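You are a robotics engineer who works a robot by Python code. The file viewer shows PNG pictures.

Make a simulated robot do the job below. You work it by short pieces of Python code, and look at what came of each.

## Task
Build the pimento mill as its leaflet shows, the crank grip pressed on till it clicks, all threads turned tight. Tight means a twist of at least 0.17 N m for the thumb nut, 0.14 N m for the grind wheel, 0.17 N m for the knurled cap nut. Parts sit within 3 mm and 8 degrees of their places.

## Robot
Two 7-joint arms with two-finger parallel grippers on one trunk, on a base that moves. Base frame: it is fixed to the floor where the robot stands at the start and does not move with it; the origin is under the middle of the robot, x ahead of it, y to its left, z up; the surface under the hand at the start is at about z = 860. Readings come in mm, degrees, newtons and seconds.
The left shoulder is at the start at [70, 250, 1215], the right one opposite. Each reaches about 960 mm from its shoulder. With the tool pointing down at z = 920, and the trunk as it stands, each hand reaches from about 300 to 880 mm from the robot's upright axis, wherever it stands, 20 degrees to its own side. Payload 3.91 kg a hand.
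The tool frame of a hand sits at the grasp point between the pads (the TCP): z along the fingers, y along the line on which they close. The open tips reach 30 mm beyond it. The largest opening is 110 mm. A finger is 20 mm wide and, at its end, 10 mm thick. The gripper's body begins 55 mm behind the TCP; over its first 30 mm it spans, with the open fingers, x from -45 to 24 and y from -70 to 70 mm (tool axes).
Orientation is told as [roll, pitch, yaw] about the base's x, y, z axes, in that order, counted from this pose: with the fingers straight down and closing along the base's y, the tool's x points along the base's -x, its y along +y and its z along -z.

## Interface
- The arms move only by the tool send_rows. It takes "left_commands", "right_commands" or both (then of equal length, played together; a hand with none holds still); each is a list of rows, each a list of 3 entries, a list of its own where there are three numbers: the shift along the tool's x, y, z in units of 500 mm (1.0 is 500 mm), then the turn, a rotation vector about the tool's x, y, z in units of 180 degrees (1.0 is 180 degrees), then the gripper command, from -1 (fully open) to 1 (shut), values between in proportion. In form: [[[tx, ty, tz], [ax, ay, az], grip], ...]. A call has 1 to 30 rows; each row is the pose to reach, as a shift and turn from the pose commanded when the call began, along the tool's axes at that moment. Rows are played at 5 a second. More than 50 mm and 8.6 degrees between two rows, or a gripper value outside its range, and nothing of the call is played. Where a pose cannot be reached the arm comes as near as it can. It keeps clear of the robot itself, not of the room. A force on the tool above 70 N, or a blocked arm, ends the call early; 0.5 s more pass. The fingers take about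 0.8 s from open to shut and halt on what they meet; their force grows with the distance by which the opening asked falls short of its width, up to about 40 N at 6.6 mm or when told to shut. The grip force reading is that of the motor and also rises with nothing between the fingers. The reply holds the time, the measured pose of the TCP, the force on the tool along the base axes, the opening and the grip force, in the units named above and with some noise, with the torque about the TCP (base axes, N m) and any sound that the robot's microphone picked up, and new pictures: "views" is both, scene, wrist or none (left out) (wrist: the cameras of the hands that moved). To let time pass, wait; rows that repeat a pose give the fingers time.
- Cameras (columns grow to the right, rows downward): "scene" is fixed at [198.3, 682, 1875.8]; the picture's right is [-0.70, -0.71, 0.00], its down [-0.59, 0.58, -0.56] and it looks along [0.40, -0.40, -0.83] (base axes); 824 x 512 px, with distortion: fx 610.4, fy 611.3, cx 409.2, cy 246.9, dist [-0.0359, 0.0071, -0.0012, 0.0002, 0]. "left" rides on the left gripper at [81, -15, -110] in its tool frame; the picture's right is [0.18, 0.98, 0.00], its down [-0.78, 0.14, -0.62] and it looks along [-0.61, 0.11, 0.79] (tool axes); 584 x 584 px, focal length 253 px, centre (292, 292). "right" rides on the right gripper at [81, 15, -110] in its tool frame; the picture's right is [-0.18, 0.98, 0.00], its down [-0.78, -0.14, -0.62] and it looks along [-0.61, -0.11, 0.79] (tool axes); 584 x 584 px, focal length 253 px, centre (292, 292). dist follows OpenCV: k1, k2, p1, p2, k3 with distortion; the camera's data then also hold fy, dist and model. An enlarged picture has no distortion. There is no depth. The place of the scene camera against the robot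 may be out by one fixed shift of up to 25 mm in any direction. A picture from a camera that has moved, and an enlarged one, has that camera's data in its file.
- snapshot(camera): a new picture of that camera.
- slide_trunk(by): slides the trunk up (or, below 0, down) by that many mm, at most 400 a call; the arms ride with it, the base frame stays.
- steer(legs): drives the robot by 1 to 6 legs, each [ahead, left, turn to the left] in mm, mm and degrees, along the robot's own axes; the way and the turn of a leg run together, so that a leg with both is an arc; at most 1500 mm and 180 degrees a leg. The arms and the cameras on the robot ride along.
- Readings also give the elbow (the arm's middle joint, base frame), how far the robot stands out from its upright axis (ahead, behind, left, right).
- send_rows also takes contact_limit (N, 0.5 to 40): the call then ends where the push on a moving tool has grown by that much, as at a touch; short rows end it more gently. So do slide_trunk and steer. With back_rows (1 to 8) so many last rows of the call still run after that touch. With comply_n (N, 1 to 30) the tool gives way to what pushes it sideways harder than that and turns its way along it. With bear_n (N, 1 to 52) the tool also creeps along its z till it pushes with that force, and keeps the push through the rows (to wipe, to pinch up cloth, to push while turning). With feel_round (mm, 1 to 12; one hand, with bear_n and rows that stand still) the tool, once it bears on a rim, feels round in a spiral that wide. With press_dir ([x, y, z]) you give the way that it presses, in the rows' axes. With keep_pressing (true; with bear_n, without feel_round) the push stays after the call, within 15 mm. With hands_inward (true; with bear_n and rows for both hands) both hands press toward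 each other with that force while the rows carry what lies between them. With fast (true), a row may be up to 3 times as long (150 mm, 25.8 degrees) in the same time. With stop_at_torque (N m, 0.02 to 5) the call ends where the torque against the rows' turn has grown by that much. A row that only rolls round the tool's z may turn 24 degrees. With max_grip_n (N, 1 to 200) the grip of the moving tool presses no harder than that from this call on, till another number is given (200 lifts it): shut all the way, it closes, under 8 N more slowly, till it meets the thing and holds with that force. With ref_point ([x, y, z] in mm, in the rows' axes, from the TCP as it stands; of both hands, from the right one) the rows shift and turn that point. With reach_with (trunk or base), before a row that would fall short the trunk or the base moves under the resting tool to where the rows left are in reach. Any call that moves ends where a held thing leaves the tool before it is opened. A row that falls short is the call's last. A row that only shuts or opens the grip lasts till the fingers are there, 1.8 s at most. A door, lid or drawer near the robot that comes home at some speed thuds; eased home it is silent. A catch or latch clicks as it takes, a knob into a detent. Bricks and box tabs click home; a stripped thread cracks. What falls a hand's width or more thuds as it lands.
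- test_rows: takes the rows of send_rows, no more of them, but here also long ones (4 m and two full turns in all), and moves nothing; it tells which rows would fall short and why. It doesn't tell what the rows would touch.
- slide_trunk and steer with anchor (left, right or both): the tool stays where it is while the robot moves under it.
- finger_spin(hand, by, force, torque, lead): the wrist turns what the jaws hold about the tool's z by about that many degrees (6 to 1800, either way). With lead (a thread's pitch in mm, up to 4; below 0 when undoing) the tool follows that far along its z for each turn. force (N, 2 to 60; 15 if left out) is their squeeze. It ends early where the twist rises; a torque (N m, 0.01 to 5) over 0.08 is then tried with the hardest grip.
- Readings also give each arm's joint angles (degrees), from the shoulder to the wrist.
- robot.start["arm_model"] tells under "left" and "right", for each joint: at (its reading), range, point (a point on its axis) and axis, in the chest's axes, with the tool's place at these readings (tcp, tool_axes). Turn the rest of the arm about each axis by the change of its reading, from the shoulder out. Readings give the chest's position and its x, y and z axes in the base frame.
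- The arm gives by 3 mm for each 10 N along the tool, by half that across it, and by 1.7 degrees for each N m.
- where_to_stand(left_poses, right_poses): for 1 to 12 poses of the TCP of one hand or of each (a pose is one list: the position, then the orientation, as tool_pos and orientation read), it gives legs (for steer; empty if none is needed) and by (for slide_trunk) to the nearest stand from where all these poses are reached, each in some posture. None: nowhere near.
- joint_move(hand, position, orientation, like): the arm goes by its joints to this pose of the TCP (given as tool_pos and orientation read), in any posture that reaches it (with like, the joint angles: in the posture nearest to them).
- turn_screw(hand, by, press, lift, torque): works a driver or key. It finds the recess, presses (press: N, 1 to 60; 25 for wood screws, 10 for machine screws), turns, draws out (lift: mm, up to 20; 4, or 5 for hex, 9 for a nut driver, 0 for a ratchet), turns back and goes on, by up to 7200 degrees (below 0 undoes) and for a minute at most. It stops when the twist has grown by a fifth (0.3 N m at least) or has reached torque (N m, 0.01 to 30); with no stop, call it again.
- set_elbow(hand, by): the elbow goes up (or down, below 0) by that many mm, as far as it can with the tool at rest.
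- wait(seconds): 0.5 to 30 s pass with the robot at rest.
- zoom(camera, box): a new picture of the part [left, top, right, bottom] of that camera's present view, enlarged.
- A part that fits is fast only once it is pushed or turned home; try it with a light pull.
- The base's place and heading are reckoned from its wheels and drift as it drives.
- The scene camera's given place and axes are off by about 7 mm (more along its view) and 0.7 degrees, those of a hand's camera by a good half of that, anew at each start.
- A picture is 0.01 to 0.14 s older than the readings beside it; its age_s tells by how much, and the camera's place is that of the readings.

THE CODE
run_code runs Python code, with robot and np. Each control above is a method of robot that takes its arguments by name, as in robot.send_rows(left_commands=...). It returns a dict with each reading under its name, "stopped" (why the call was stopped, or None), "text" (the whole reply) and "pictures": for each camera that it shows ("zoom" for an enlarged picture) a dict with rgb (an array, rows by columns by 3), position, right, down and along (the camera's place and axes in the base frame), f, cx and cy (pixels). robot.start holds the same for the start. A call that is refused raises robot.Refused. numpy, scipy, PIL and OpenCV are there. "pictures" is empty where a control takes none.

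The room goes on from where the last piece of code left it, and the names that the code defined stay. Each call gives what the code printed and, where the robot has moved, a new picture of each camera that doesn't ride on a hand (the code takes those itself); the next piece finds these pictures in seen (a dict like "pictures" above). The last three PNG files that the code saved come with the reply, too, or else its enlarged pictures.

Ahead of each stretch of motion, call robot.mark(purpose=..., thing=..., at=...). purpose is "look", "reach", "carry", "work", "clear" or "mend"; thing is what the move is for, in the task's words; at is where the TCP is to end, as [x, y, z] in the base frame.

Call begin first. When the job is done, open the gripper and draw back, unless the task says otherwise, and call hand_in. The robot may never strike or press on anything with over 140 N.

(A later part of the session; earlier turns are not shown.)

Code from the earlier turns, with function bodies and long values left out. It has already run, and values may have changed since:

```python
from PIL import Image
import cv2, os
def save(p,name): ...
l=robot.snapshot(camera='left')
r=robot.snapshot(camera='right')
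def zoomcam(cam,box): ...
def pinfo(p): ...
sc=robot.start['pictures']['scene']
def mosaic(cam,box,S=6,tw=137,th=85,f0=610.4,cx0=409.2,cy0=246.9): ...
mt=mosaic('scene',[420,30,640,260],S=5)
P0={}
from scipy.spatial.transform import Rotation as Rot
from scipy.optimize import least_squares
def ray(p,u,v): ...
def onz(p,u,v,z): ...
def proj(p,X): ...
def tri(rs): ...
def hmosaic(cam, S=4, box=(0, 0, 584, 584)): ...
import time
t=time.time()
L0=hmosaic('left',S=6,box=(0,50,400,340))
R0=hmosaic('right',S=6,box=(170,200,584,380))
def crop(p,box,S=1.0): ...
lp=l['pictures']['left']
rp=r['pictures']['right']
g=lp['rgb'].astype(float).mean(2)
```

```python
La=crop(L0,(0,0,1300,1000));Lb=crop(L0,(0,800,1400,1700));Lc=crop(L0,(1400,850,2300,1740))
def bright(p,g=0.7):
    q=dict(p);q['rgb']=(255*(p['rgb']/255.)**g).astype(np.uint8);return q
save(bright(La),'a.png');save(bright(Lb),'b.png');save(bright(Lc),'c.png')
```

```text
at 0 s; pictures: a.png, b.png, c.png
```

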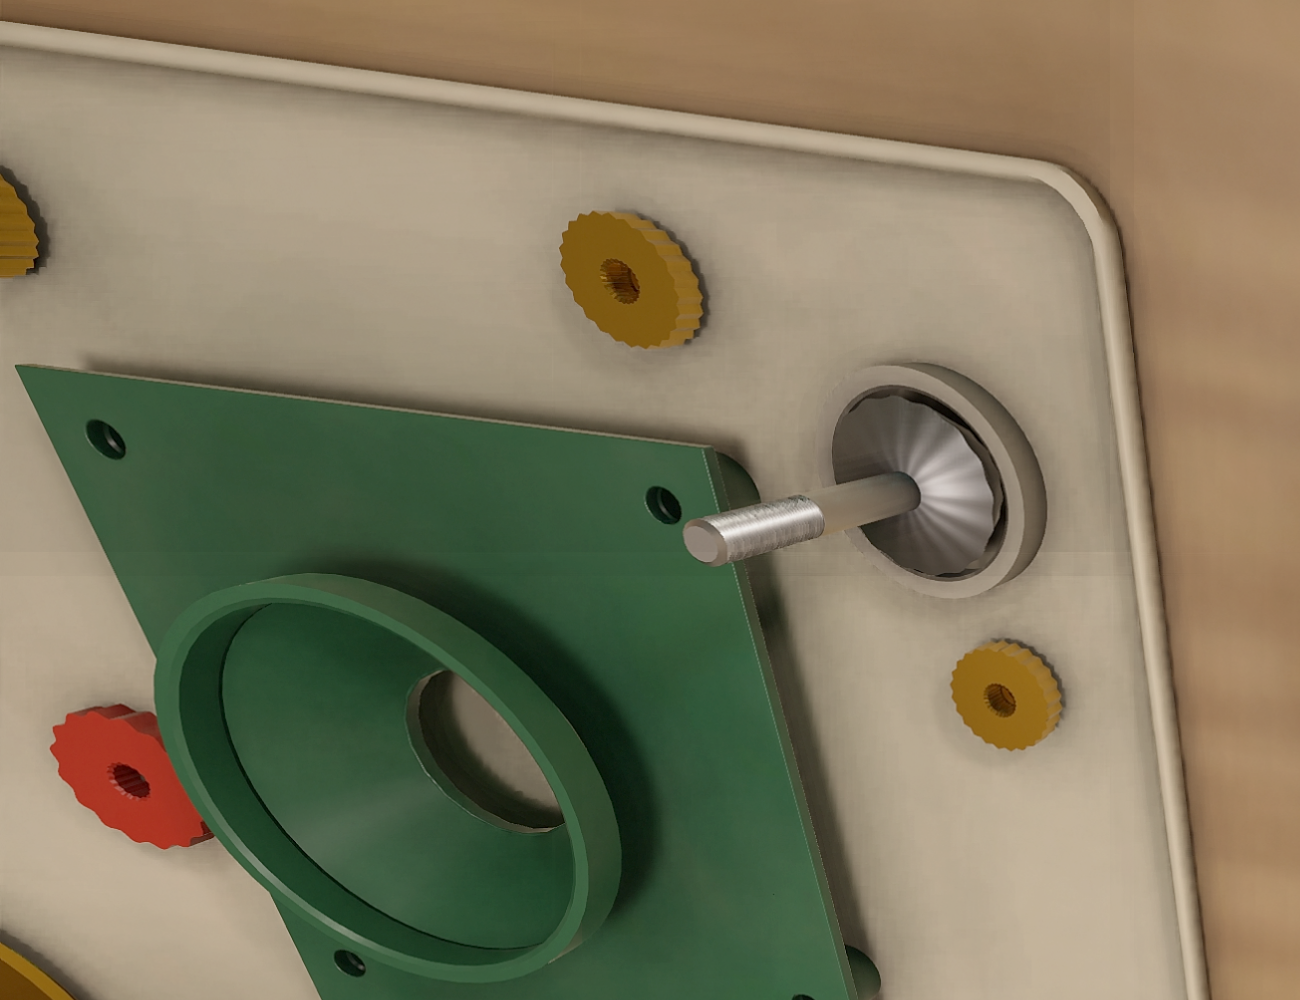

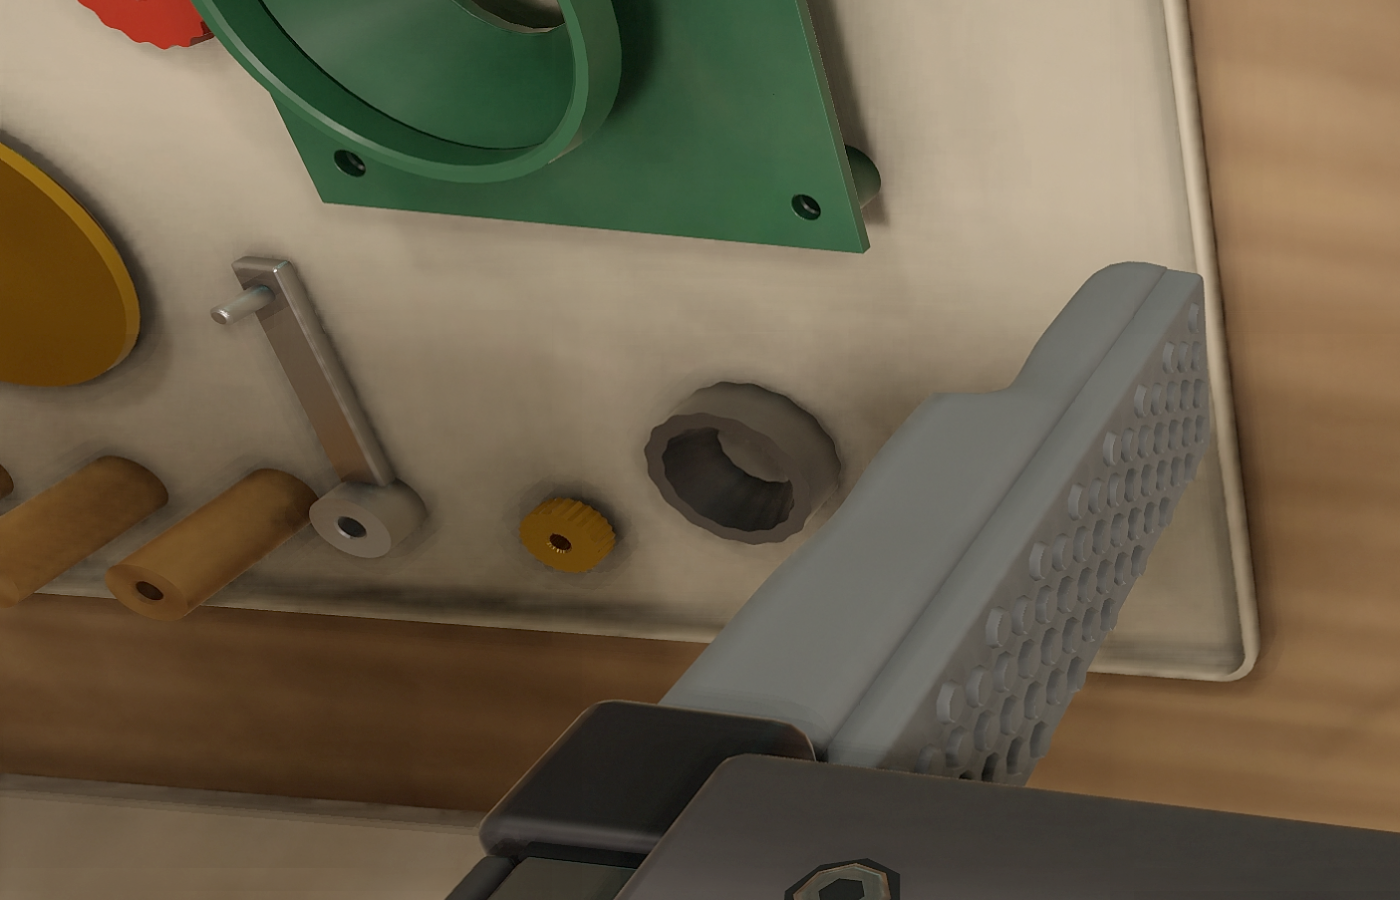

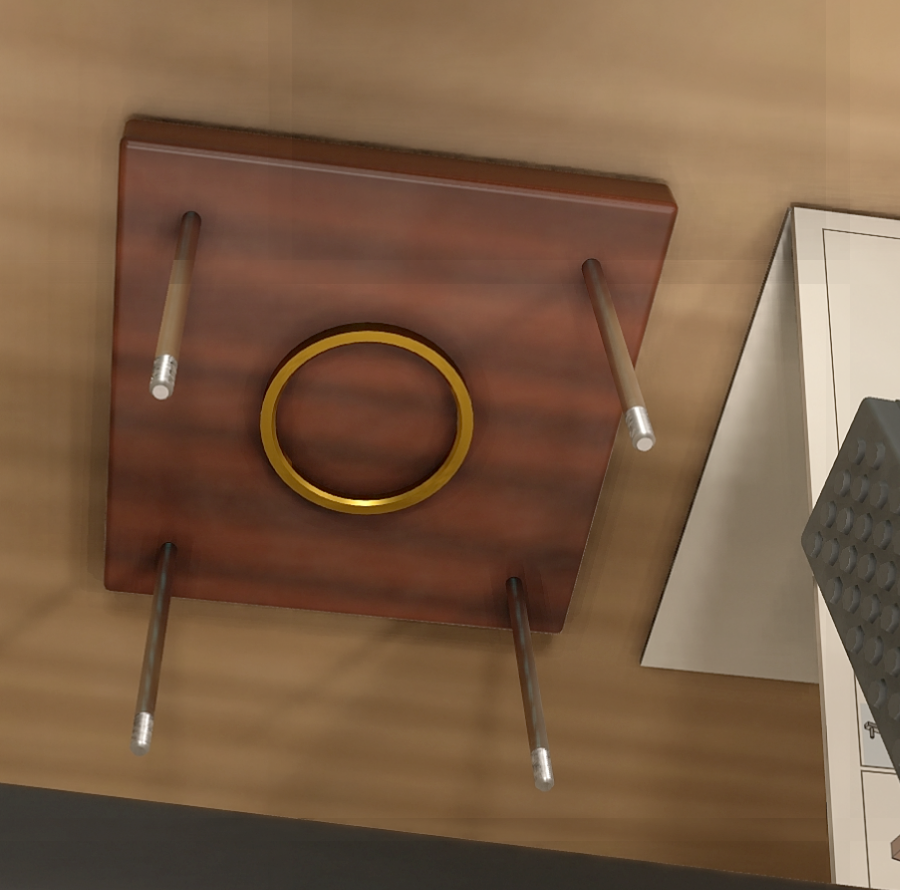

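```python
def scz(box,S,img=None):
    q={k:v for k,v in sc.items() if k not in('dist','fy','model','rgb')}
    q.update(f=610.4*S,cx=(409.2-box[0])*S,cy=(246.9-box[1])*S,rgb=img);return q
MT=scz([420,30],5,mt)
obs={
'gA':[(L0,106,439),(R0,897,540),(MT,608,657)],
'gB':[(L0,663,505),(R0,1298,460),(MT,440,825)],
'gC':[(L0,350,963),(R0,959,801)],
'gD':[(L0,806,1007),(R0,1307,741),(MT,205,675)],
'red':[(L0,129,780),(R0,794,717),(MT,510,525)],
'nut2':[(L0,620,281),(R0,1273,324),(MT,522,893)],
'nut1':[(R0,791,432),(MT,712,689)],
'nut3':[(L0,1001,700),(MT,266,889)],
'shaft':[(L0,705,543),(MT,405,782)],
'sp1':[(Lb,149,591)],
'pA':[(R0,465,510),(MT,985,402)],
'pB':[(R0,465,510),(MT,844,549)],
'pC':[(R0,585,773),(MT,613,417)],
'pD':[(R0,273,830),(MT,759,281)],
'wash':[(R0,367,895),(MT,636,257)],
'tipNR':[(Lc,161,391),(R0,2227,834)],
'bNR':[(Lc,191,218),(R0,1990,605)],
'bNL':[(Lc,591,266),(R0,2406,540)],
'bFR':[(Lc,168,548),(R0,2262,797)],
}
for k,o in obs.items():
    if len(o)>1: 
        print(k,*tri([ray(*a) for a in o]), tri([ray(*a) for a in o[:2]])[0] if len(o)>2 else '')
for n,uv in dict(NR=(191,218),NL=(591,266),FR=(168,548),FL=(514,583),ring=(367,422)).items(): print(n,onz(Lc,*uv,874))
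for n,uv in dict(NR=(161,391),NL=(644,442),FR=(141,748),FL=(544,784)).items(): print(n,onz(Lc,*uv,955))
for uv in [(122,140),(678,207),(105,588),(562,633)]: print(onz(Lc,*uv,874))
print('leaflet',onz(Lc,792,205,860),onz(Lc,640,665,860))
print('wall',onz(Lb,0,775,860),onz(Lb,480,815,860))
print('table edge',onz(sc,600,237,860),onz(sc,420,440,860),onz(rp,100,225,860),onz(rp,560,110,860))
```

```text
gA [ 616.72 -144.97  897.  ] [7.04, 4.14, 10.52] [ 609.58 -145.33  899.34]
gB [606.91 -21.21 898.57] [6.74, 4.55, 10.6] [600.16 -22.49 900.07]
gC [ 731.54 -136.2   900.25] [0.44, 0.44] 
gD [730.84 -13.02 897.4 ] [7.71, 3.49, 10.19] [721.81 -13.57 900.85]
red [ 705.94 -192.17  878.06] [7.6, 3.47, 10.2] [ 697.16 -191.06  882.06]
nut2 [565.29 -26.63 886.7 ] [6.39, 5.1, 10.83] [558.96 -28.16 887.64]
nut1 [ 587.35 -175.83  874.62] [6.58, 6.58] 
nut3 [630.13  63.26 919.94] [8.05, 8.05] 
shaft [ 577.45   68.21 1038.35] [5.01, 5.01] 
pA [ 535.56 -254.26  999.04] [25.63, 25.63] 
pB [ 599.55 -288.81  871.1 ] [5.16, 5.16] 
pC [ 724.49 -277.58  875.43] [4.38, 4.38] 
pD [ 738.37 -409.98  868.9 ] [2.58, 2.58] 
wash [ 797.55 -392.98  857.28] [3.1, 3.1] 
tipNR [703.15 207.9  994.6 ] [0.27, 0.27] 
bNR [702.64 206.7  895.56] [0.43, 0.43] 
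bNL [695.25 326.02 897.57] [0.22, 0.22] 
bFR [725.59 222.44 991.86] [22.14, 22.14] 
NR [712.   206.21 874.  ]
NL [705.37 332.07 874.  ]
FR [838.62 212.5  874.  ]
FL [831.69 338.77 874.  ]
ring [774.1  273.18 874.  ]
NR [726.43 206.5  955.  ]
NL [718.53 340.71 955.  ]
FR [860.63 213.78 955.  ]
FL [852.99 347.4  955.  ]
[691.13 183.1  874.  ]
[681.64 352.98 874.  ]
[860.83 191.66 874.  ]
[851.39 362.26 874.  ]
leaflet [679.92 392.49 860.  ] [872.38 401.26 860.  ]
wall [1052.14 -406.68  860.  ] [1041.35 -221.7   860.  ]
table edge [431.   -98.08 860.  ] [400.52 455.83 860.  ] [ 430.6  -506.15  860.  ] [392.94 207.21 860.  ]
at 0 s; pictures: none, as the robot has not moved
```

```python
save(bright(zoomcam('scene',[430,0,567,85])),'a.png')
save(bright(zoomcam('scene',[480,100,824,420])),'b.png')
save(bright(zoomcam('right',[0,0,584,584])),'c.png')
```

```text
at 0 s; pictures: a.png, b.png, c.png
```

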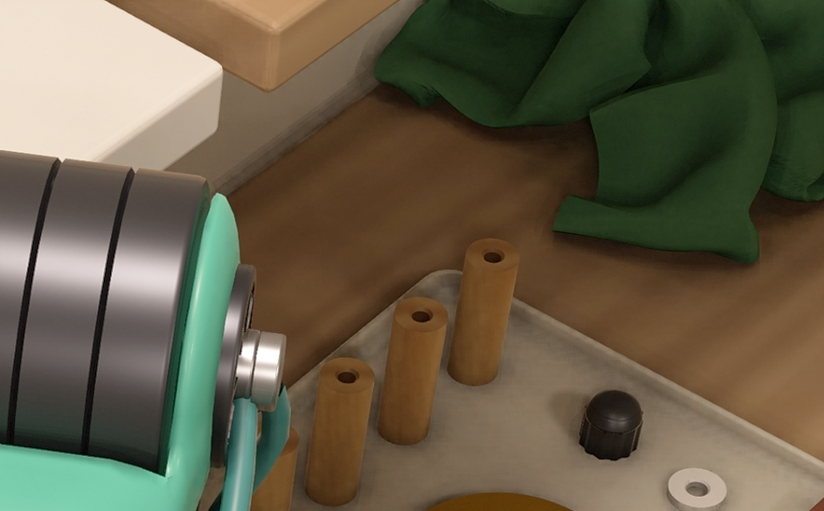

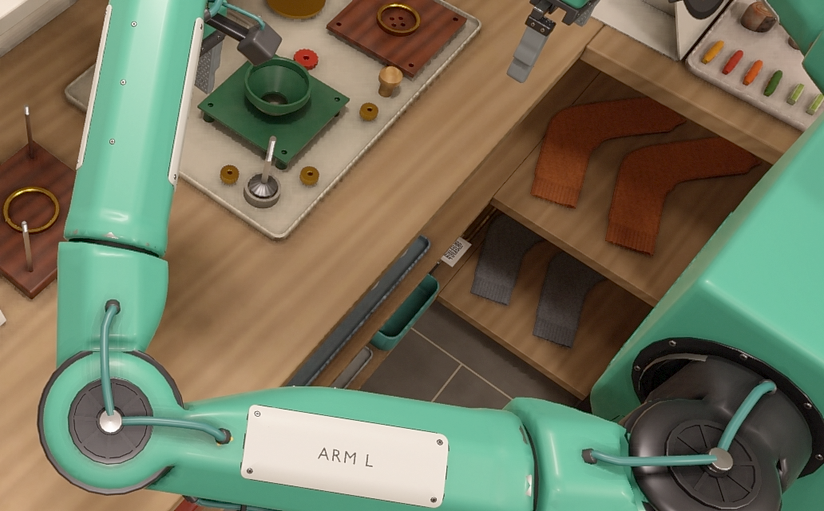

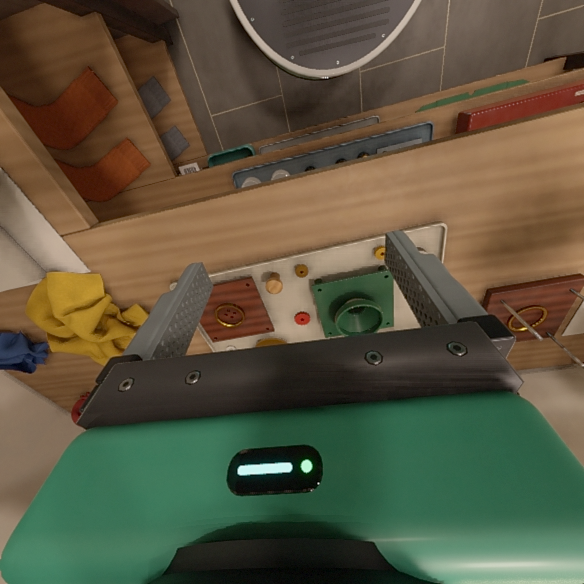

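```python
for z in (150,250,330):
    pts=np.array([onz(rp,u,v,z)[:2] for u,v in [(230,0),(245,37),(275,66),(322,78),(370,62),(400,33),(420,0)]])
    f=least_squares(lambda x:np.linalg.norm(pts-x[:2],axis=1)-x[2],[0,0,290]);print(z,f.x,np.abs(f.fun).max())
for z in (0,100,300,600): print(z,onz(rp,210,154,z),onz(rp,400,106,z),onz(rp,560,60,z),onz(rp,245,145,z))
print(onz(rp,100,225,880),onz(rp,560,110,880))
# wrist centre in the scene picture
Wc=np.array([591.9,236,1203.5+190])
w=zoomcam('scene',[380,10,517,95]);im=w['rgb'].copy()
ax=np.array([0.8251,0.5649,0]);e2=np.cross(ax,[0,0,1])
for off in (-35,35):
  for a in np.linspace(0,2*np.pi,60):
    u,v=proj(w,Wc+off*ax+40*(np.cos(a)*e2+np.sin(a)*np.array([0,0,1])));cv2.circle(im,(int(u),int(v)),2,(255,255,0),-1)
Image.fromarray(im).save('a.png')
```

```text
150 [-19.22  11.02 315.56] 6.999077573222451
250 [ 10.22  -2.82 287.62] 6.37924982045962
330 [ 33.77 -13.89 265.26] 5.883390406681201
0 [ 455.71 -545.47    0.  ] [426.97 281.95   0.  ] [389.53 859.59   0.  ] [ 449.39 -380.21    0.  ]
100 [ 444.57 -514.18  100.  ] [418.08 248.55 100.  ] [383.56 781.04 100.  ] [ 438.74 -361.84  100.  ]
300 [ 422.29 -451.62  300.  ] [400.29 181.75 300.  ] [371.63 623.92 300.  ] [ 417.45 -325.12  300.  ]
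600 [ 388.87 -357.77  600.  ] [373.61  81.55 600.  ] [353.73 388.25 600.  ] [ 385.51 -270.02  600.  ]
[ 425.   -488.93  880.  ] [389.13 190.39 880.  ]
at 0 s; pictures: a.png
```

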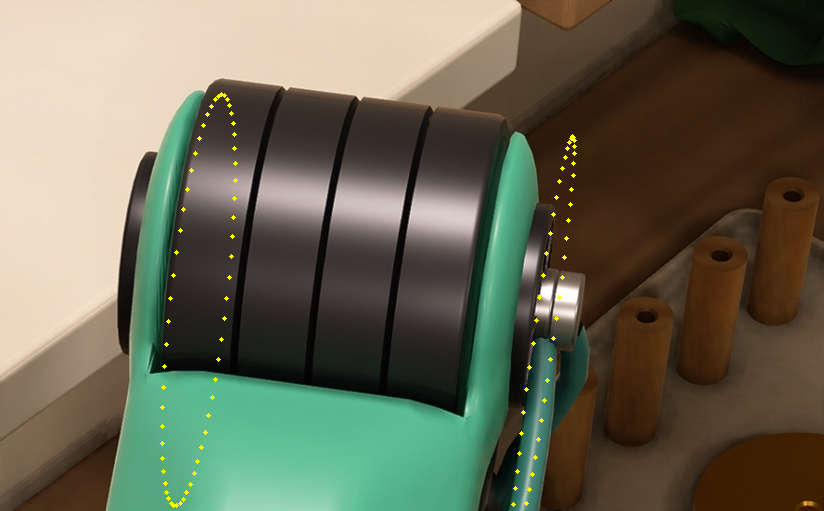

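```python
from scipy.spatial.transform import Slerp
from scipy.interpolate import CubicSpline, PchipInterpolator
RT0=np.diag([-1.,1,-1])
def ori2R(o): return Rot.from_euler('xyz',o,degrees=True).as_matrix()@RT0
def R2ori(R): return Rot.from_matrix(R@RT0).as_euler('xyz',degrees=True)
def Y(yaw,pitch=0,roll=0): return ori2R([roll,pitch,yaw])
ST=dict(robot.start); LOG=[]
def upd(res,show=True,hands=('left','right')):
    for k,v in res.items():
        if k not in('pictures',): ST[k]=v
    LOG.append({k:v for k,v in res.items() if k!='pictures'})
    if show:
        print('t',res.get('time'),'stopped:',res.get('stopped'))
        for h in hands:
            print(' ',h,res[h+'_tool_pos'],res[h+'_orientation'],'F',res[h+'_ft_force'],'T',res[h+'_ft_torque'],'gap',res[h+'_finger_gap'],'gf',res[h+'_grasp_force'],'elb',res[h+'_elbow'],'q',np.round(res[h+'_joint angles']))
        known=('time','left_','right_','trunk travel','robot x','stands out','chest')
        for ln in res['text'].split('\n'):
            if not ln.startswith(known): print('  >>',ln)
    return res
def pose(h): return np.array(ST[h+'_tool_pos'],float),ori2R(ST[h+'_orientation'])
robot.mark(purpose='reach',thing='a stand from which the base and all parts of the pimento mill are in reach',at=[555,480,1203])
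res=upd(robot.steer(legs=[[67,77,17]]))
print(res['text'])
```

```text
t 2.0 stopped: None
  left [552.2, 483.7, 1204.8] [0.0, 0.1, 16.9] F [0.4, 0.1, -0.2] T [0.01, 0.0, 0.0] gap 109.9 gf 0.0 elb [276.4, 677.2, 1239.4] q [  93.   41.  -66.   95.  -85.  115. -124.]
  right [477.5, 46.3, 1167.7] [0.0, 0.1, 17.0] F [0.2, -0.2, -0.6] T [0.0, 0.02, 0.02] gap 110.1 gf 0.0 elb [571.7, -273.6, 1194.0] q [ 85.  40. -57. 130. -73. 115. -87.]
time: 2.0
left_tool_pos: [552.2, 483.7, 1204.8]
left_orientation: [0.0, 0.1, 16.9]
left_ft_force: [0.4, 0.1, -0.2]
left_ft_torque: [0.01, 0.0, 0.0]
left_finger_gap: 109.9
left_grasp_force: 0.0
left_joint angles: [92.6, 41.3, -66.0, 95.4, -85.3, 115.3, -124.4]
left_elbow: [276.4, 677.2, 1239.4]
right_tool_pos: [477.5, 46.3, 1167.7]
right_orientation: [0.0, 0.1, 17.0]
right_ft_force: [0.2, -0.2, -0.6]
right_ft_torque: [0.0, 0.02, 0.02]
right_finger_gap: 110.1
right_grasp_force: 0.0
right_joint angles: [84.7, 39.9, -56.7, 130.5, -72.9, 115.1, -86.8]
right_elbow: [571.7, -273.6, 1194.0]
trunk travel left (down, up): [-650.0, 290.0]
robot x, y, heading: [56.1, 89.5, 17.0]
stands out: [648.0, 290.0, 584.0, 576.0]
chest position: [59.9, 87.1, 1215.3]
chest axes: [[0.9564, 0.2921, -0.0037], [-0.2921, 0.9564, 0.0001], [0.0036, 0.0009, 1.0]]
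at 2 s; pictures: scene
```

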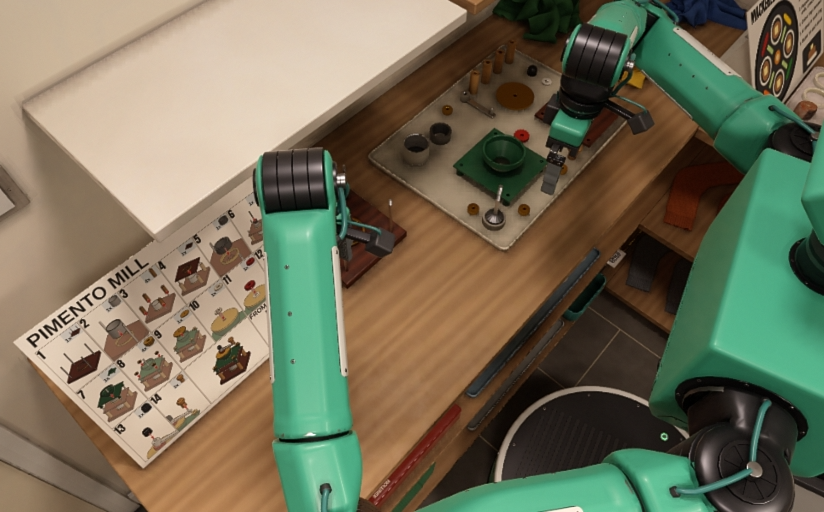

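```python
def crop(p,box,S=1.0):
    x0,y0,x1,y1=[int(b) for b in box];x0=max(x0,0);y0=max(y0,0)
    im=p['rgb'][y0:y1,x0:x1]
    if S!=1: im=cv2.resize(im,None,fx=S,fy=S,interpolation=cv2.INTER_CUBIC if S>1 else cv2.INTER_AREA)
    q=dict(p);q.update(rgb=im,f=p['f']*S,cx=(p['cx']-x0)*S,cy=(p['cy']-y0)*S);return q
def snap(cam):
    p=robot.snapshot(camera=cam)['pictures'][cam];p['cam']=cam;return p
l1=snap('left');r1=snap('right')
save(l1,'a.png');save(r1,'b.png')
mt1=mosaic('scene',[360,30,600,260],S=5);MT1=scz([360,30],5,mt1);MT1['cam']='scene'
save(bright(MT1),'c.png')
print(pinfo(seen['scene']))
```

```text
{'position': array([ 198.3,  682. , 1875.8]), 'right': array([-0.7 , -0.71,  0.  ]), 'down': array([-0.59,  0.58, -0.56]), 'along': array([ 0.4 , -0.4 , -0.83]), 'f': 610.4, 'cx': 409.2, 'cy': 246.9, 'fy': 611.3, 'dist': array([-0.04,  0.01, -0.  ,  0.  ,  0.  ]), 'model': 'radial', 'age_s': 0.076}
at 2 s; pictures: a.png, b.png, c.png
```

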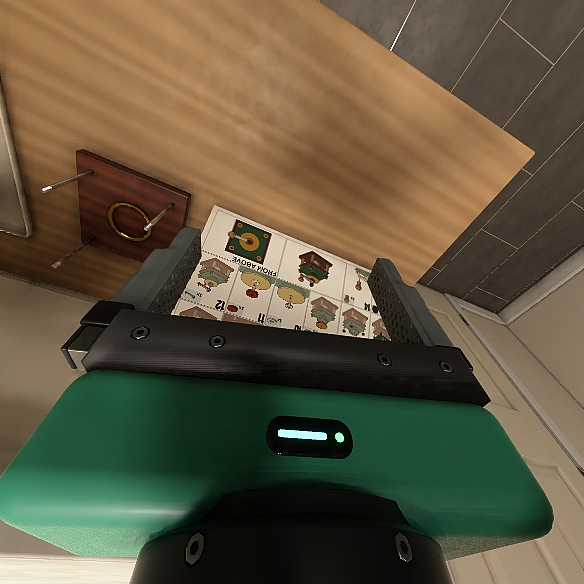

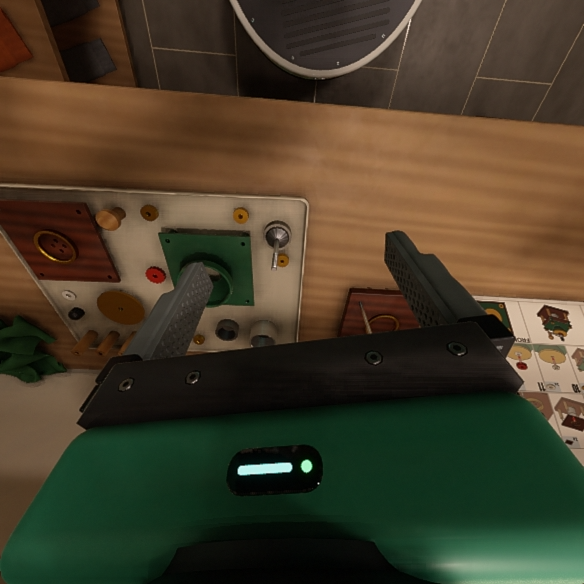

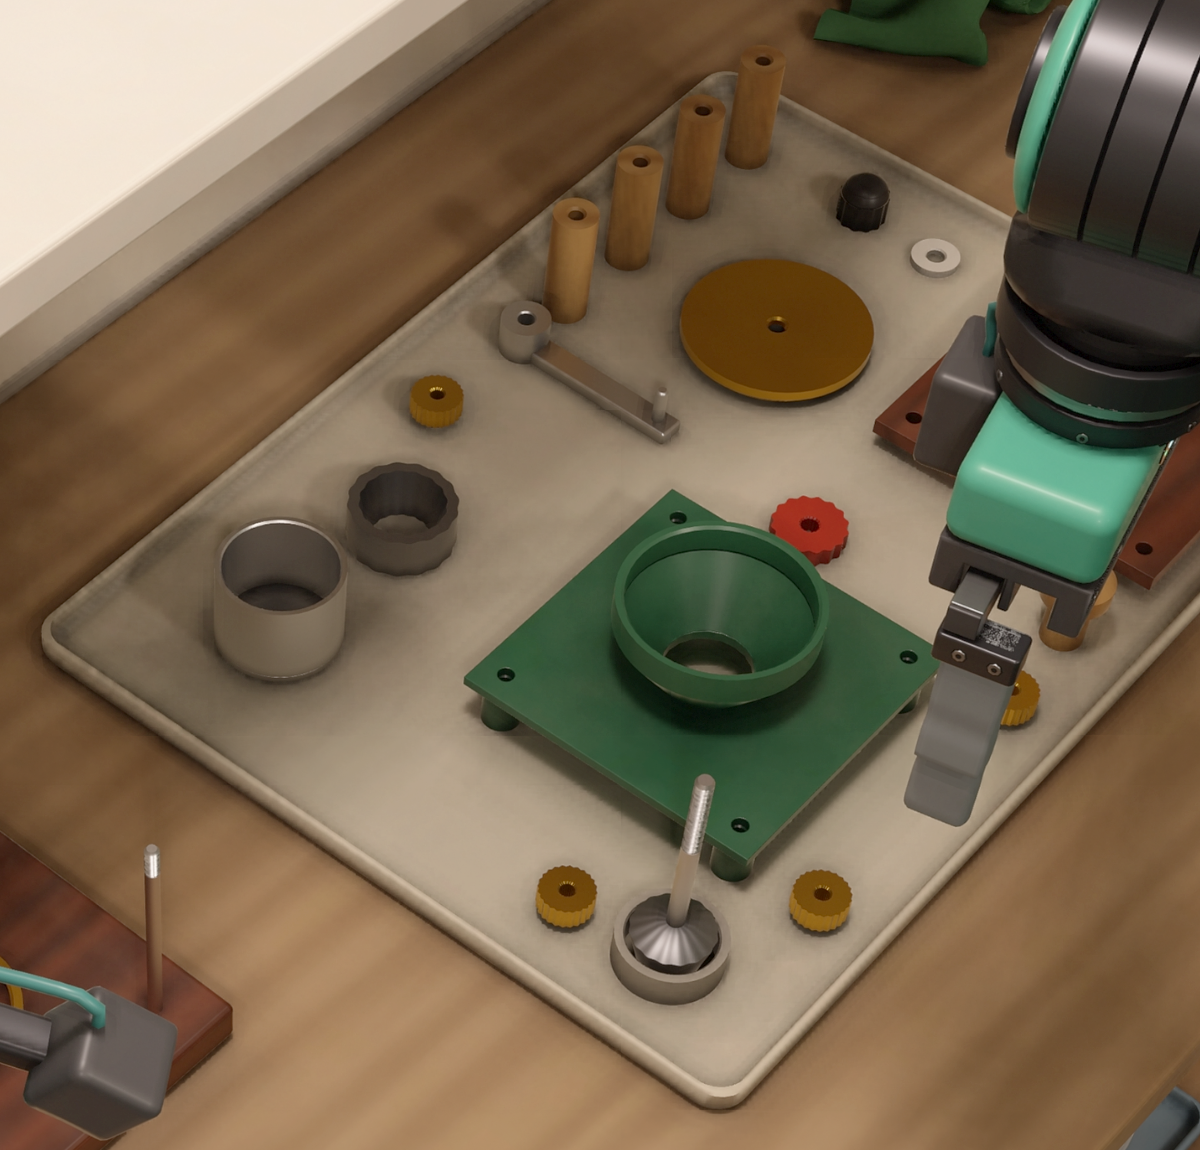

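```python
R1=hmosaic('right',S=6,box=(10,185,420,365));R1['cam']='right'
L1=hmosaic('left',S=6,box=(25,135,205,290));L1['cam']='left'
L0['cam']='left';R0['cam']='right';MT['cam']='scene'
R1a=crop(R1,(0,0,1200,1080));R1b=crop(R1,(1100,0,2460,1080))
save(bright(R1a),'a.png');save(bright(R1b),'b.png');save(bright(L1),'c.png')
```

```text
at 2 s; pictures: a.png, b.png, c.png
```

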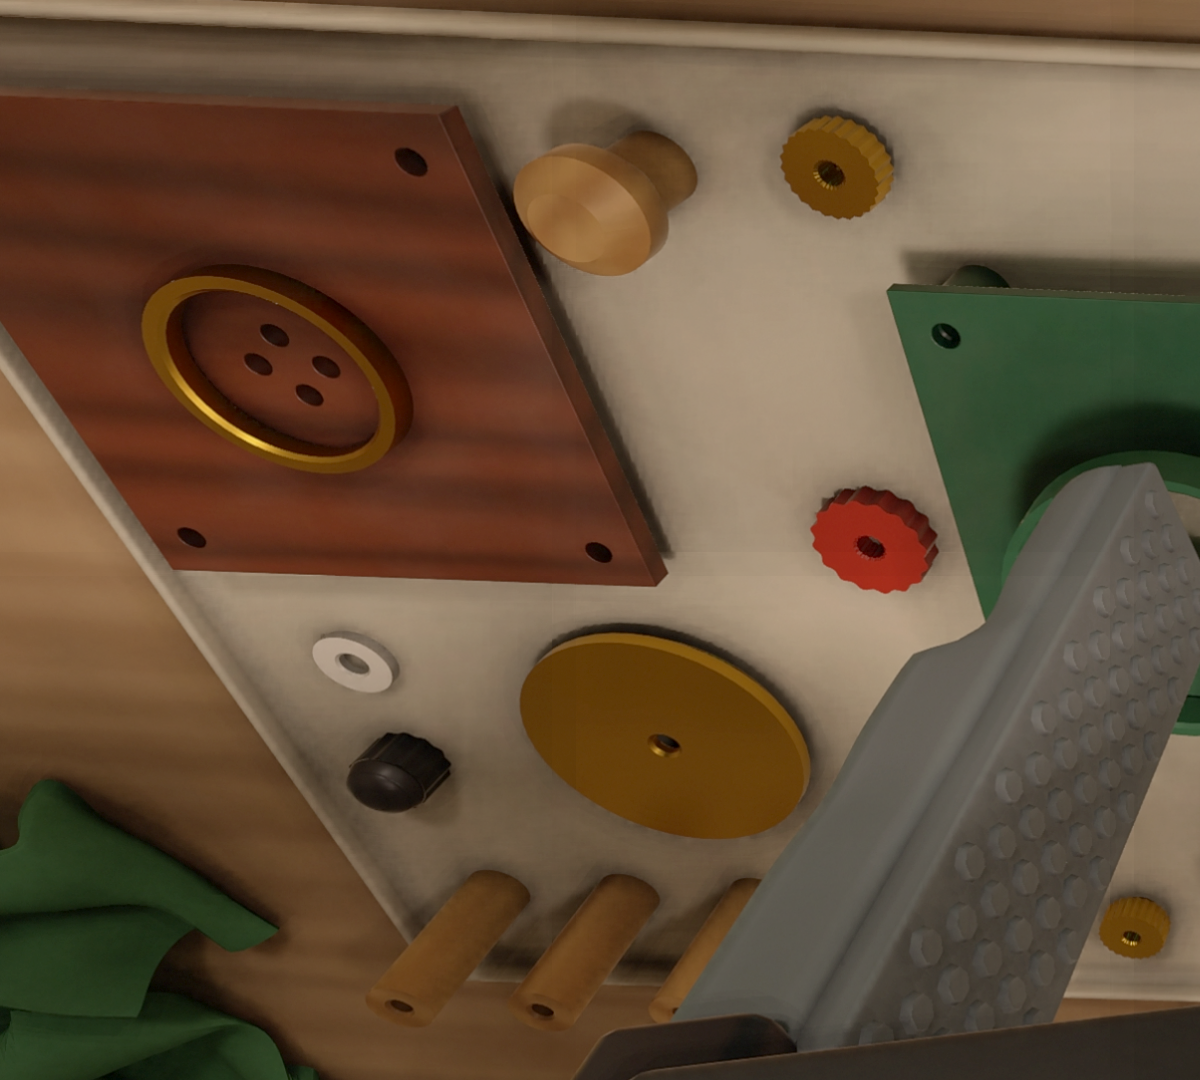

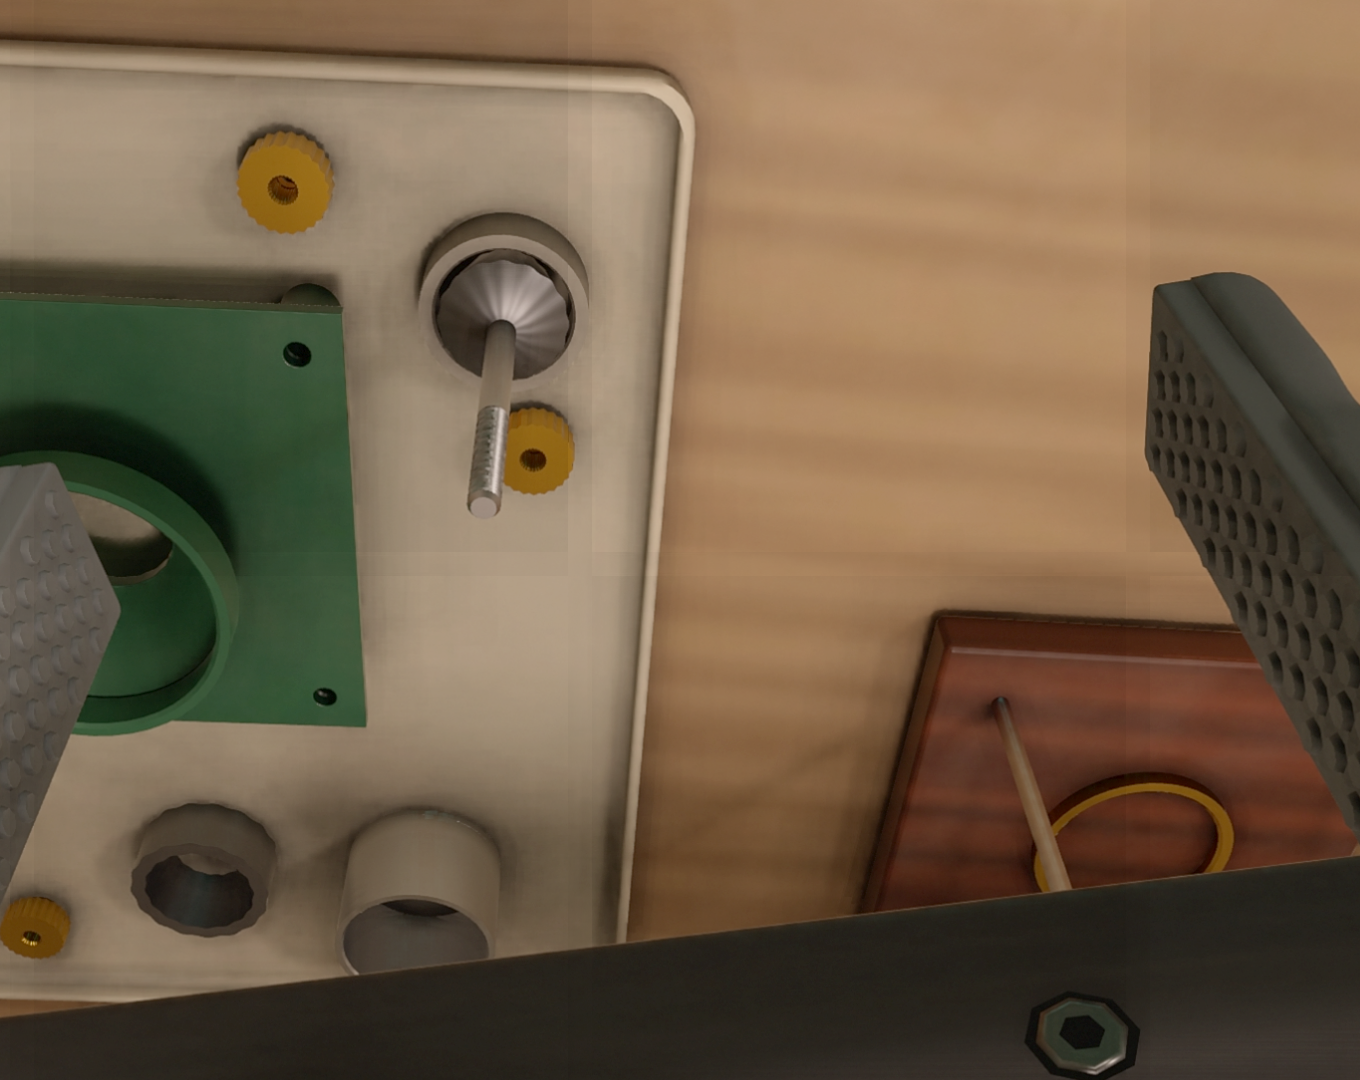

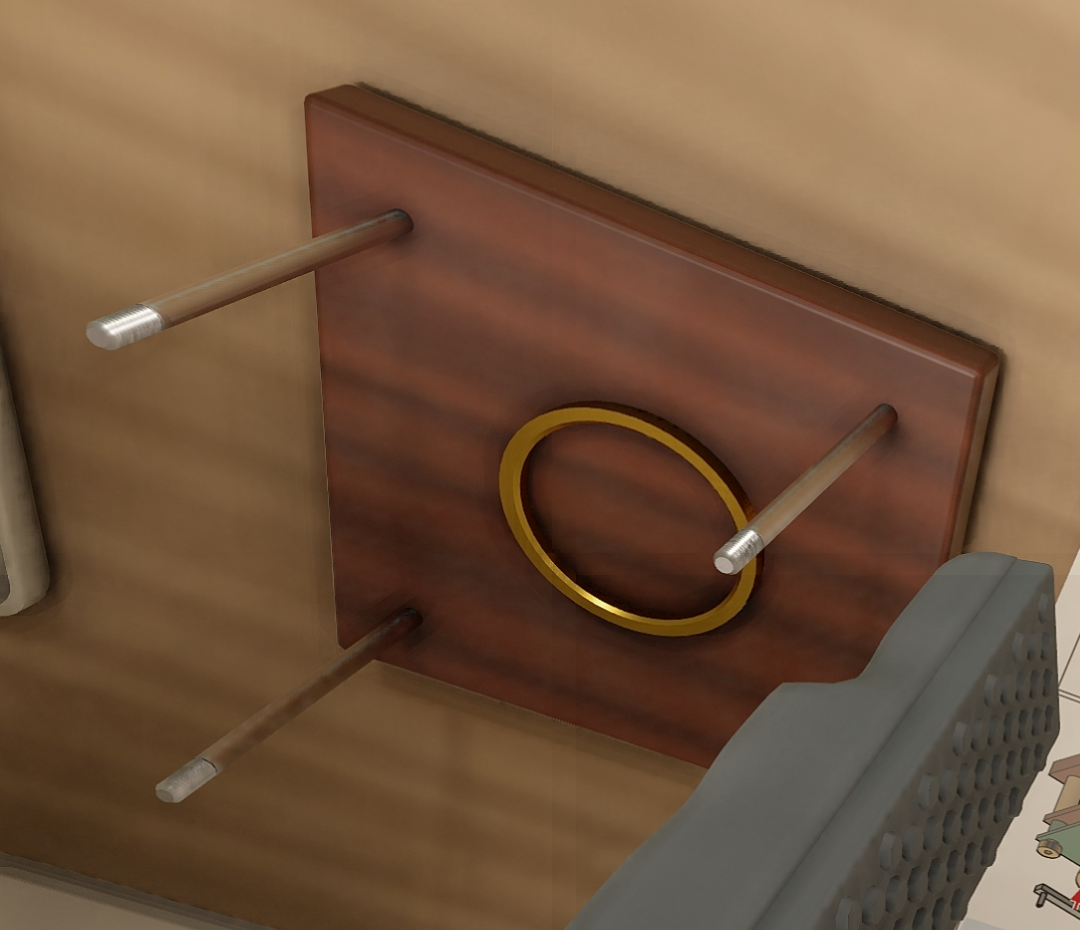

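```python
def Rcam(p):
    M=np.stack([p['right'],p['down'],p['along']],1).astype(float)
    U,_,Vt=np.linalg.svd(M);return U@Vt
def vkey(p): return (p['cam'],)+tuple(np.round(p['position'],1))+tuple(np.round(p['along'],4))
VIEWS={};OBS=[];PTS={};CONS=[]
CAL={c:np.zeros(6) for c in('left','right','scene')};NUI={};EP0=np.zeros(3)
def addview(p,epoch=1):
    k=vkey(p)
    if k not in VIEWS: VIEWS[k]=dict(cam=p['cam'],o=np.array(p['position'],float),R=Rcam(p),epoch=epoch)
    return k
def ob(p,name,u,v,s=2.0):
    k=addview(p); OBS.append((k,name,(u-p['cx'])/p['f'],(v-p['cy'])/p['f'],s/p['f']))
def vpose(V,cal,nui,ep):
    R=V['R']@Rot.from_rotvec(np.radians(cal[3:]+nui[3:])).as_matrix();o=V['o']+V['R']@(cal[:3]+nui[:3])
    if V['epoch']==0:
        Q=Rot.from_euler('z',ep[2],degrees=True).as_matrix();R=Q@R;o=Q@o+np.array([ep[0],ep[1],0])
    return o,R
def cor(p,nui=True):
    k=vkey(p);V=VIEWS.get(k) or dict(cam=p['cam'],o=np.array(p['position'],float),R=Rcam(p),epoch=1)
    o,R=vpose(V,CAL[p['cam']],NUI.get(k,np.zeros(6)) if nui else np.zeros(6),EP0)
    q=dict(p);q.update(position=o,right=R[:,0],down=R[:,1],along=R[:,2]);return q
NS=[0.35,0.08]
def BA(verbose=True):
    global EP0
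    names=sorted({o[1] for o in OBS if not o[1].startswith('@')}); vk=[k for k in VIEWS if any(o[0]==k for o in OBS)]
    for n in names:
        if n not in PTS:
            rs=[]
            for k,m,x,y,s in OBS:
                if m==n:
                    o,R=vpose(VIEWS[k],CAL[VIEWS[k]['cam']],np.zeros(6),EP0);d=R@[x,y,1];rs.append((o,d/np.linalg.norm(d)))
            PTS[n]=tri(rs)[0] if len(rs)>1 else rs[0][0]+rs[0][1]*(900-rs[0][0][2])/rs[0][1][2]
    cams=['left','right','scene']
    x0=np.concatenate([CAL[c] for c in cams]+[EP0]+[NUI.get(k,np.zeros(6)) for k in vk]+[PTS[n] for n in names])
    nv=len(vk);vi={k:i for i,k in enumerate(vk)};ni={n:i for i,n in enumerate(names)}
    I=np.array([vi[o[0]] for o in OBS]);J=np.array([ni[o[1]] for o in OBS]);XY=np.array([o[2:4] for o in OBS]);SG=np.array([o[4] for o in OBS])
    VR=np.array([VIEWS[k]['R'] for k in vk]);VO=np.array([VIEWS[k]['o'] for k in vk]);VC=np.array([cams.index(VIEWS[k]['cam']) for k in vk]);VE=np.array([VIEWS[k]['epoch']==0 for k in vk])
    def f(x,det=False):
        cal=x[:18].reshape(3,6);ep=x[18:21];nu=x[21:21+6*nv].reshape(nv,6);P=x[21+6*nv:].reshape(-1,3)
        d=cal[VC]+nu
        R=VR@Rot.from_rotvec(np.radians(d[:,3:])).as_matrix();o=VO+np.einsum('nij,nj->ni',VR,d[:,:3])
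        Q=Rot.from_euler('z',ep[2],degrees=True).as_matrix()
        R[VE]=Q@R[VE];o[VE]=o[VE]@Q.T+[ep[0],ep[1],0]
        Xc=np.einsum('nji,nj->ni',R[I],P[J]-o[I]);e=(Xc[:,:2]/Xc[:,2:]-XY)
        if det: return e/SG[:,None],e*Xc[:,2:]
        Pd={n:P[i] for n,i in ni.items()}
        r=[(e/SG[:,None]).ravel(),(cal[:2]/[2.5,2.5,2.5,.3,.3,.3]).ravel(),cal[2]/[15,15,15,.6,.6,.6],ep/[3,3,.3],(nu/([NS[0]]*3+[NS[1]]*3)).ravel()]
        for c in CONS: r.append(np.atleast_1d(c(Pd,cal)))
        return np.concatenate(r)
    s=least_squares(f,x0,loss='soft_l1',f_scale=2.0,x_scale='jac');x=s.x
    for i,c in enumerate(cams): CAL[c]=x[6*i:6*i+6].copy()
    EP0=x[18:21].copy()
    for k,i in vi.items(): NUI[k]=x[21+6*i:27+6*i].copy()
    for n,i in ni.items(): PTS[n]=x[21+6*nv+3*i:24+6*nv+3*i].copy()
    sd=np.sqrt(np.diag(np.linalg.pinv(s.jac.T@s.jac)))
    e,emm=f(x,True)
    if verbose:
        for i,c in enumerate(cams): print(c,CAL[c],'+-',sd[6*i:6*i+6])
        print('ep0',EP0,'rms',np.sqrt((e**2).mean()))
        for o,a,b in zip(OBS,e,emm):
            if np.abs(a).max()>2.5: print(' outlier',o[0][:4],o[1],a,b)
    return {n:sd[21+6*nv+3*i:24+6*nv+3*i] for n,i in ni.items()}
for p in (Lc,La,Lb): p['cam']='left'
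addview(L0,0);addview(R0,0)
for k,o in obs.items():
    if k in('pA','bFR','sp1'): continue
    for a in o: ob(a[0],k,a[1],a[2])
ob(MT,'pA',985,402)
ob(Lc,'bFR',168,548);ob(Lc,'bFL',514,583);ob(R0,'bFL',2262,797)
for n,uv in dict(tipNL=(644,442),tipFR=(141,748),tipFL=(544,784)).items(): ob(Lc,n,*uv)
for n,uv in dict(sp1=(149,591),hub=(351,527),pin=(219,315),nut4=(560,542),burr=(726,479)).items(): ob(Lb,n,*uv)
for n,uv in dict(gC=(678,518),sp1=(576,214),sp2=(640,162),sp3=(703,110),sp4=(763,61),hub=(526,319),pin=(661,388),nut4=(437,394),burr=(403,503),lid=(777,325),tipNR=(152,849),bNR=(155,1006),cup=(283,566)).items(): ob(MT1,n,*uv)
for n,uv in dict(pB=(411,161),pC=(598,552),pD=(192,538),nut1=(830,174),gA=(946,336),red=(871,547),wash=(352,663),lid=(664,745),sp4=(399,1005),sp3=(541,1010),nut4=(1131,938)).items(): ob(R1a,n,*uv)
for n,uv in dict(nut2=(283,189),gB=(297,354),gD=(325,696),shaft=(484,508),nut3=(533,460),bNR=(1001,704),burr=(199,891),cup=(415,941)).items(): ob(R1b,n,*uv,s=4 if n=='cup' else 2)
for n,uv in dict(bNR=(399,222),bNL=(885,416),bFR=(410,621),tipNR=(97,336),tipNL=(724,564),tipFR=(166,794)).items(): ob(L1,n,*uv)
def samez(ns,s=0.15): return lambda P,c:np.array([(P[n][2]-P[ns[0]][2])/s for n in ns[1:]])
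def vert(a,b,s=0.15): return lambda P,c:(P[a][:2]-P[b][:2])/s
def square(ns,s=0.15):
    def g(P,c):
        a,b,cc,d=[P[n][:2] for n in ns]
        e1=b-a;e2=d-a
        return np.concatenate([(a+cc-b-d)/s,[(np.linalg.norm(e1)-np.linalg.norm(e2))/s,(e1@e2)/np.linalg.norm(e1)/s]])
    return g
CONS[:]=[samez(['gA','gB','gC','gD']),samez(['pA','pB','pC','pD']),samez(['nut1','nut2','nut3','nut4']),samez(['sp1','sp2','sp3','sp4']),
 samez(['bNR','bNL','bFR','bFL']),samez(['tipNR','tipNL','tipFR','tipFL']),square(['gA','gB','gD','gC']),square(['pA','pB','pC','pD']),square(['bNR','bNL','bFL','bFR'])]+[vert('b'+k,'tip'+k) for k in('NR','NL','FR','FL')]
sd=BA()
for n in PTS: print(n,PTS[n],sd[n])
print(np.linalg.norm(PTS['gA']-PTS['gB']),np.linalg.norm(PTS['pA']-PTS['pB']),np.linalg.norm(PTS['bNR']-PTS['bNL']))
p0,Rr=pose('right')
for sy in(-55,55):
    for sx in (10,-10): print(sx,sy,proj(cor(R1),p0+Rr@[sx,sy,30]),proj(R1,p0+Rr@[sx,sy,30]))
```

```text
left [-0.23  1.18 -2.81  0.08  0.28  0.32] +- [2.12 2.14 2.3  0.13 0.16 0.18]
right [ 0.1  -1.4   2.76  0.16  0.01 -0.04] +- [2.27 2.05 2.23 0.14 0.15 0.17]
scene [-0.37  4.83 -8.26 -0.45  0.63 -0.44] +- [4.37 3.48 6.54 0.17 0.21 0.21]
ep0 [-0.65  0.98  0.03] rms 0.31358270315290343
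bFL [822.22 340.47 887.52] [3.88 2.49 3.98]
bFR [828.33 217.37 887.53] [3.88 2.42 3.98]
bNL [699.1  334.34 887.51] [3.1  2.25 3.98]
bNR [705.21 211.23 887.52] [3.11 2.18 3.98]
burr [824.76 -57.78 891.44] [4.12 3.41 4.2 ]
cup [821.59  22.62 911.24] [4.27 3.24 4.48]
gA [ 608.03 -144.1   895.66] [2.9  3.49 3.83]
gB [598.98 -21.19 895.66] [2.7  2.79 3.83]
gC [ 730.94 -135.05  895.66] [3.45 3.57 3.83]
gD [721.89 -12.13 895.66] [3.28 2.89 3.83]
hub [ 867.88 -186.55  889.39] [ 9.16 10.42 11.08]
lid [ 788.22 -276.95  880.88] [4.7  5.17 4.97]
nut1 [ 570.19 -171.88  883.51] [2.84 3.66 3.89]
nut2 [557.31 -26.78 883.51] [2.56 2.78 3.89]
nut3 [632.18  47.26 883.51] [2.8  2.51 3.89]
nut4 [ 867.17 -124.81  883.52] [4.34 3.77 3.89]
pA [ 587.37 -400.59  887.46] [3.39 5.31 4.08]
pB [ 578.13 -277.65  887.45] [3.09 4.4  4.08]
pC [ 701.07 -268.42  887.47] [3.62 4.44 4.08]
pD [ 710.31 -391.35  887.46] [3.89 5.33 4.08]
pin [ 801.04 -210.05  875.81] [12.43 18.04 18.88]
red [ 696.1  -189.75  877.79] [3.41 3.92 4.08]
shaft [586.02  34.9  982.96] [2.57 2.49 3.35]
sp1 [ 874.61 -223.37  925.72] [4.7  4.77 4.18]
sp2 [ 877.93 -272.89  925.72] [4.85 5.15 4.18]
sp3 [ 881.81 -322.89  925.72] [5.03 5.3  4.18]
sp4 [ 885.16 -372.49  925.72] [5.13 5.7  4.18]
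tipFL [822.22 340.45 988.82] [3.88 2.5  3.31]
tipFR [828.32 217.4  988.81] [3.89 2.42 3.31]
tipNL [699.11 334.35 988.81] [3.1  2.25 3.31]
tipNR [705.19 211.21 988.82] [3.1  2.18 3.31]
wash [ 769.28 -377.09  873.41] [4.37 5.46 4.49]
123.24173339613567 123.28789515878624 123.25728118742838
10 -55 [1154.98  446.31] [1167.03  433.63]
-10 -55 [1224.24  597.74] [1234.66  583.21]
10 55 [2226.65  272.11] [2219.86  260.51]
-10 55 [2219.88  448.17] [2213.83  434.24]
at 2 s; pictures: none, as the robot has not moved
```

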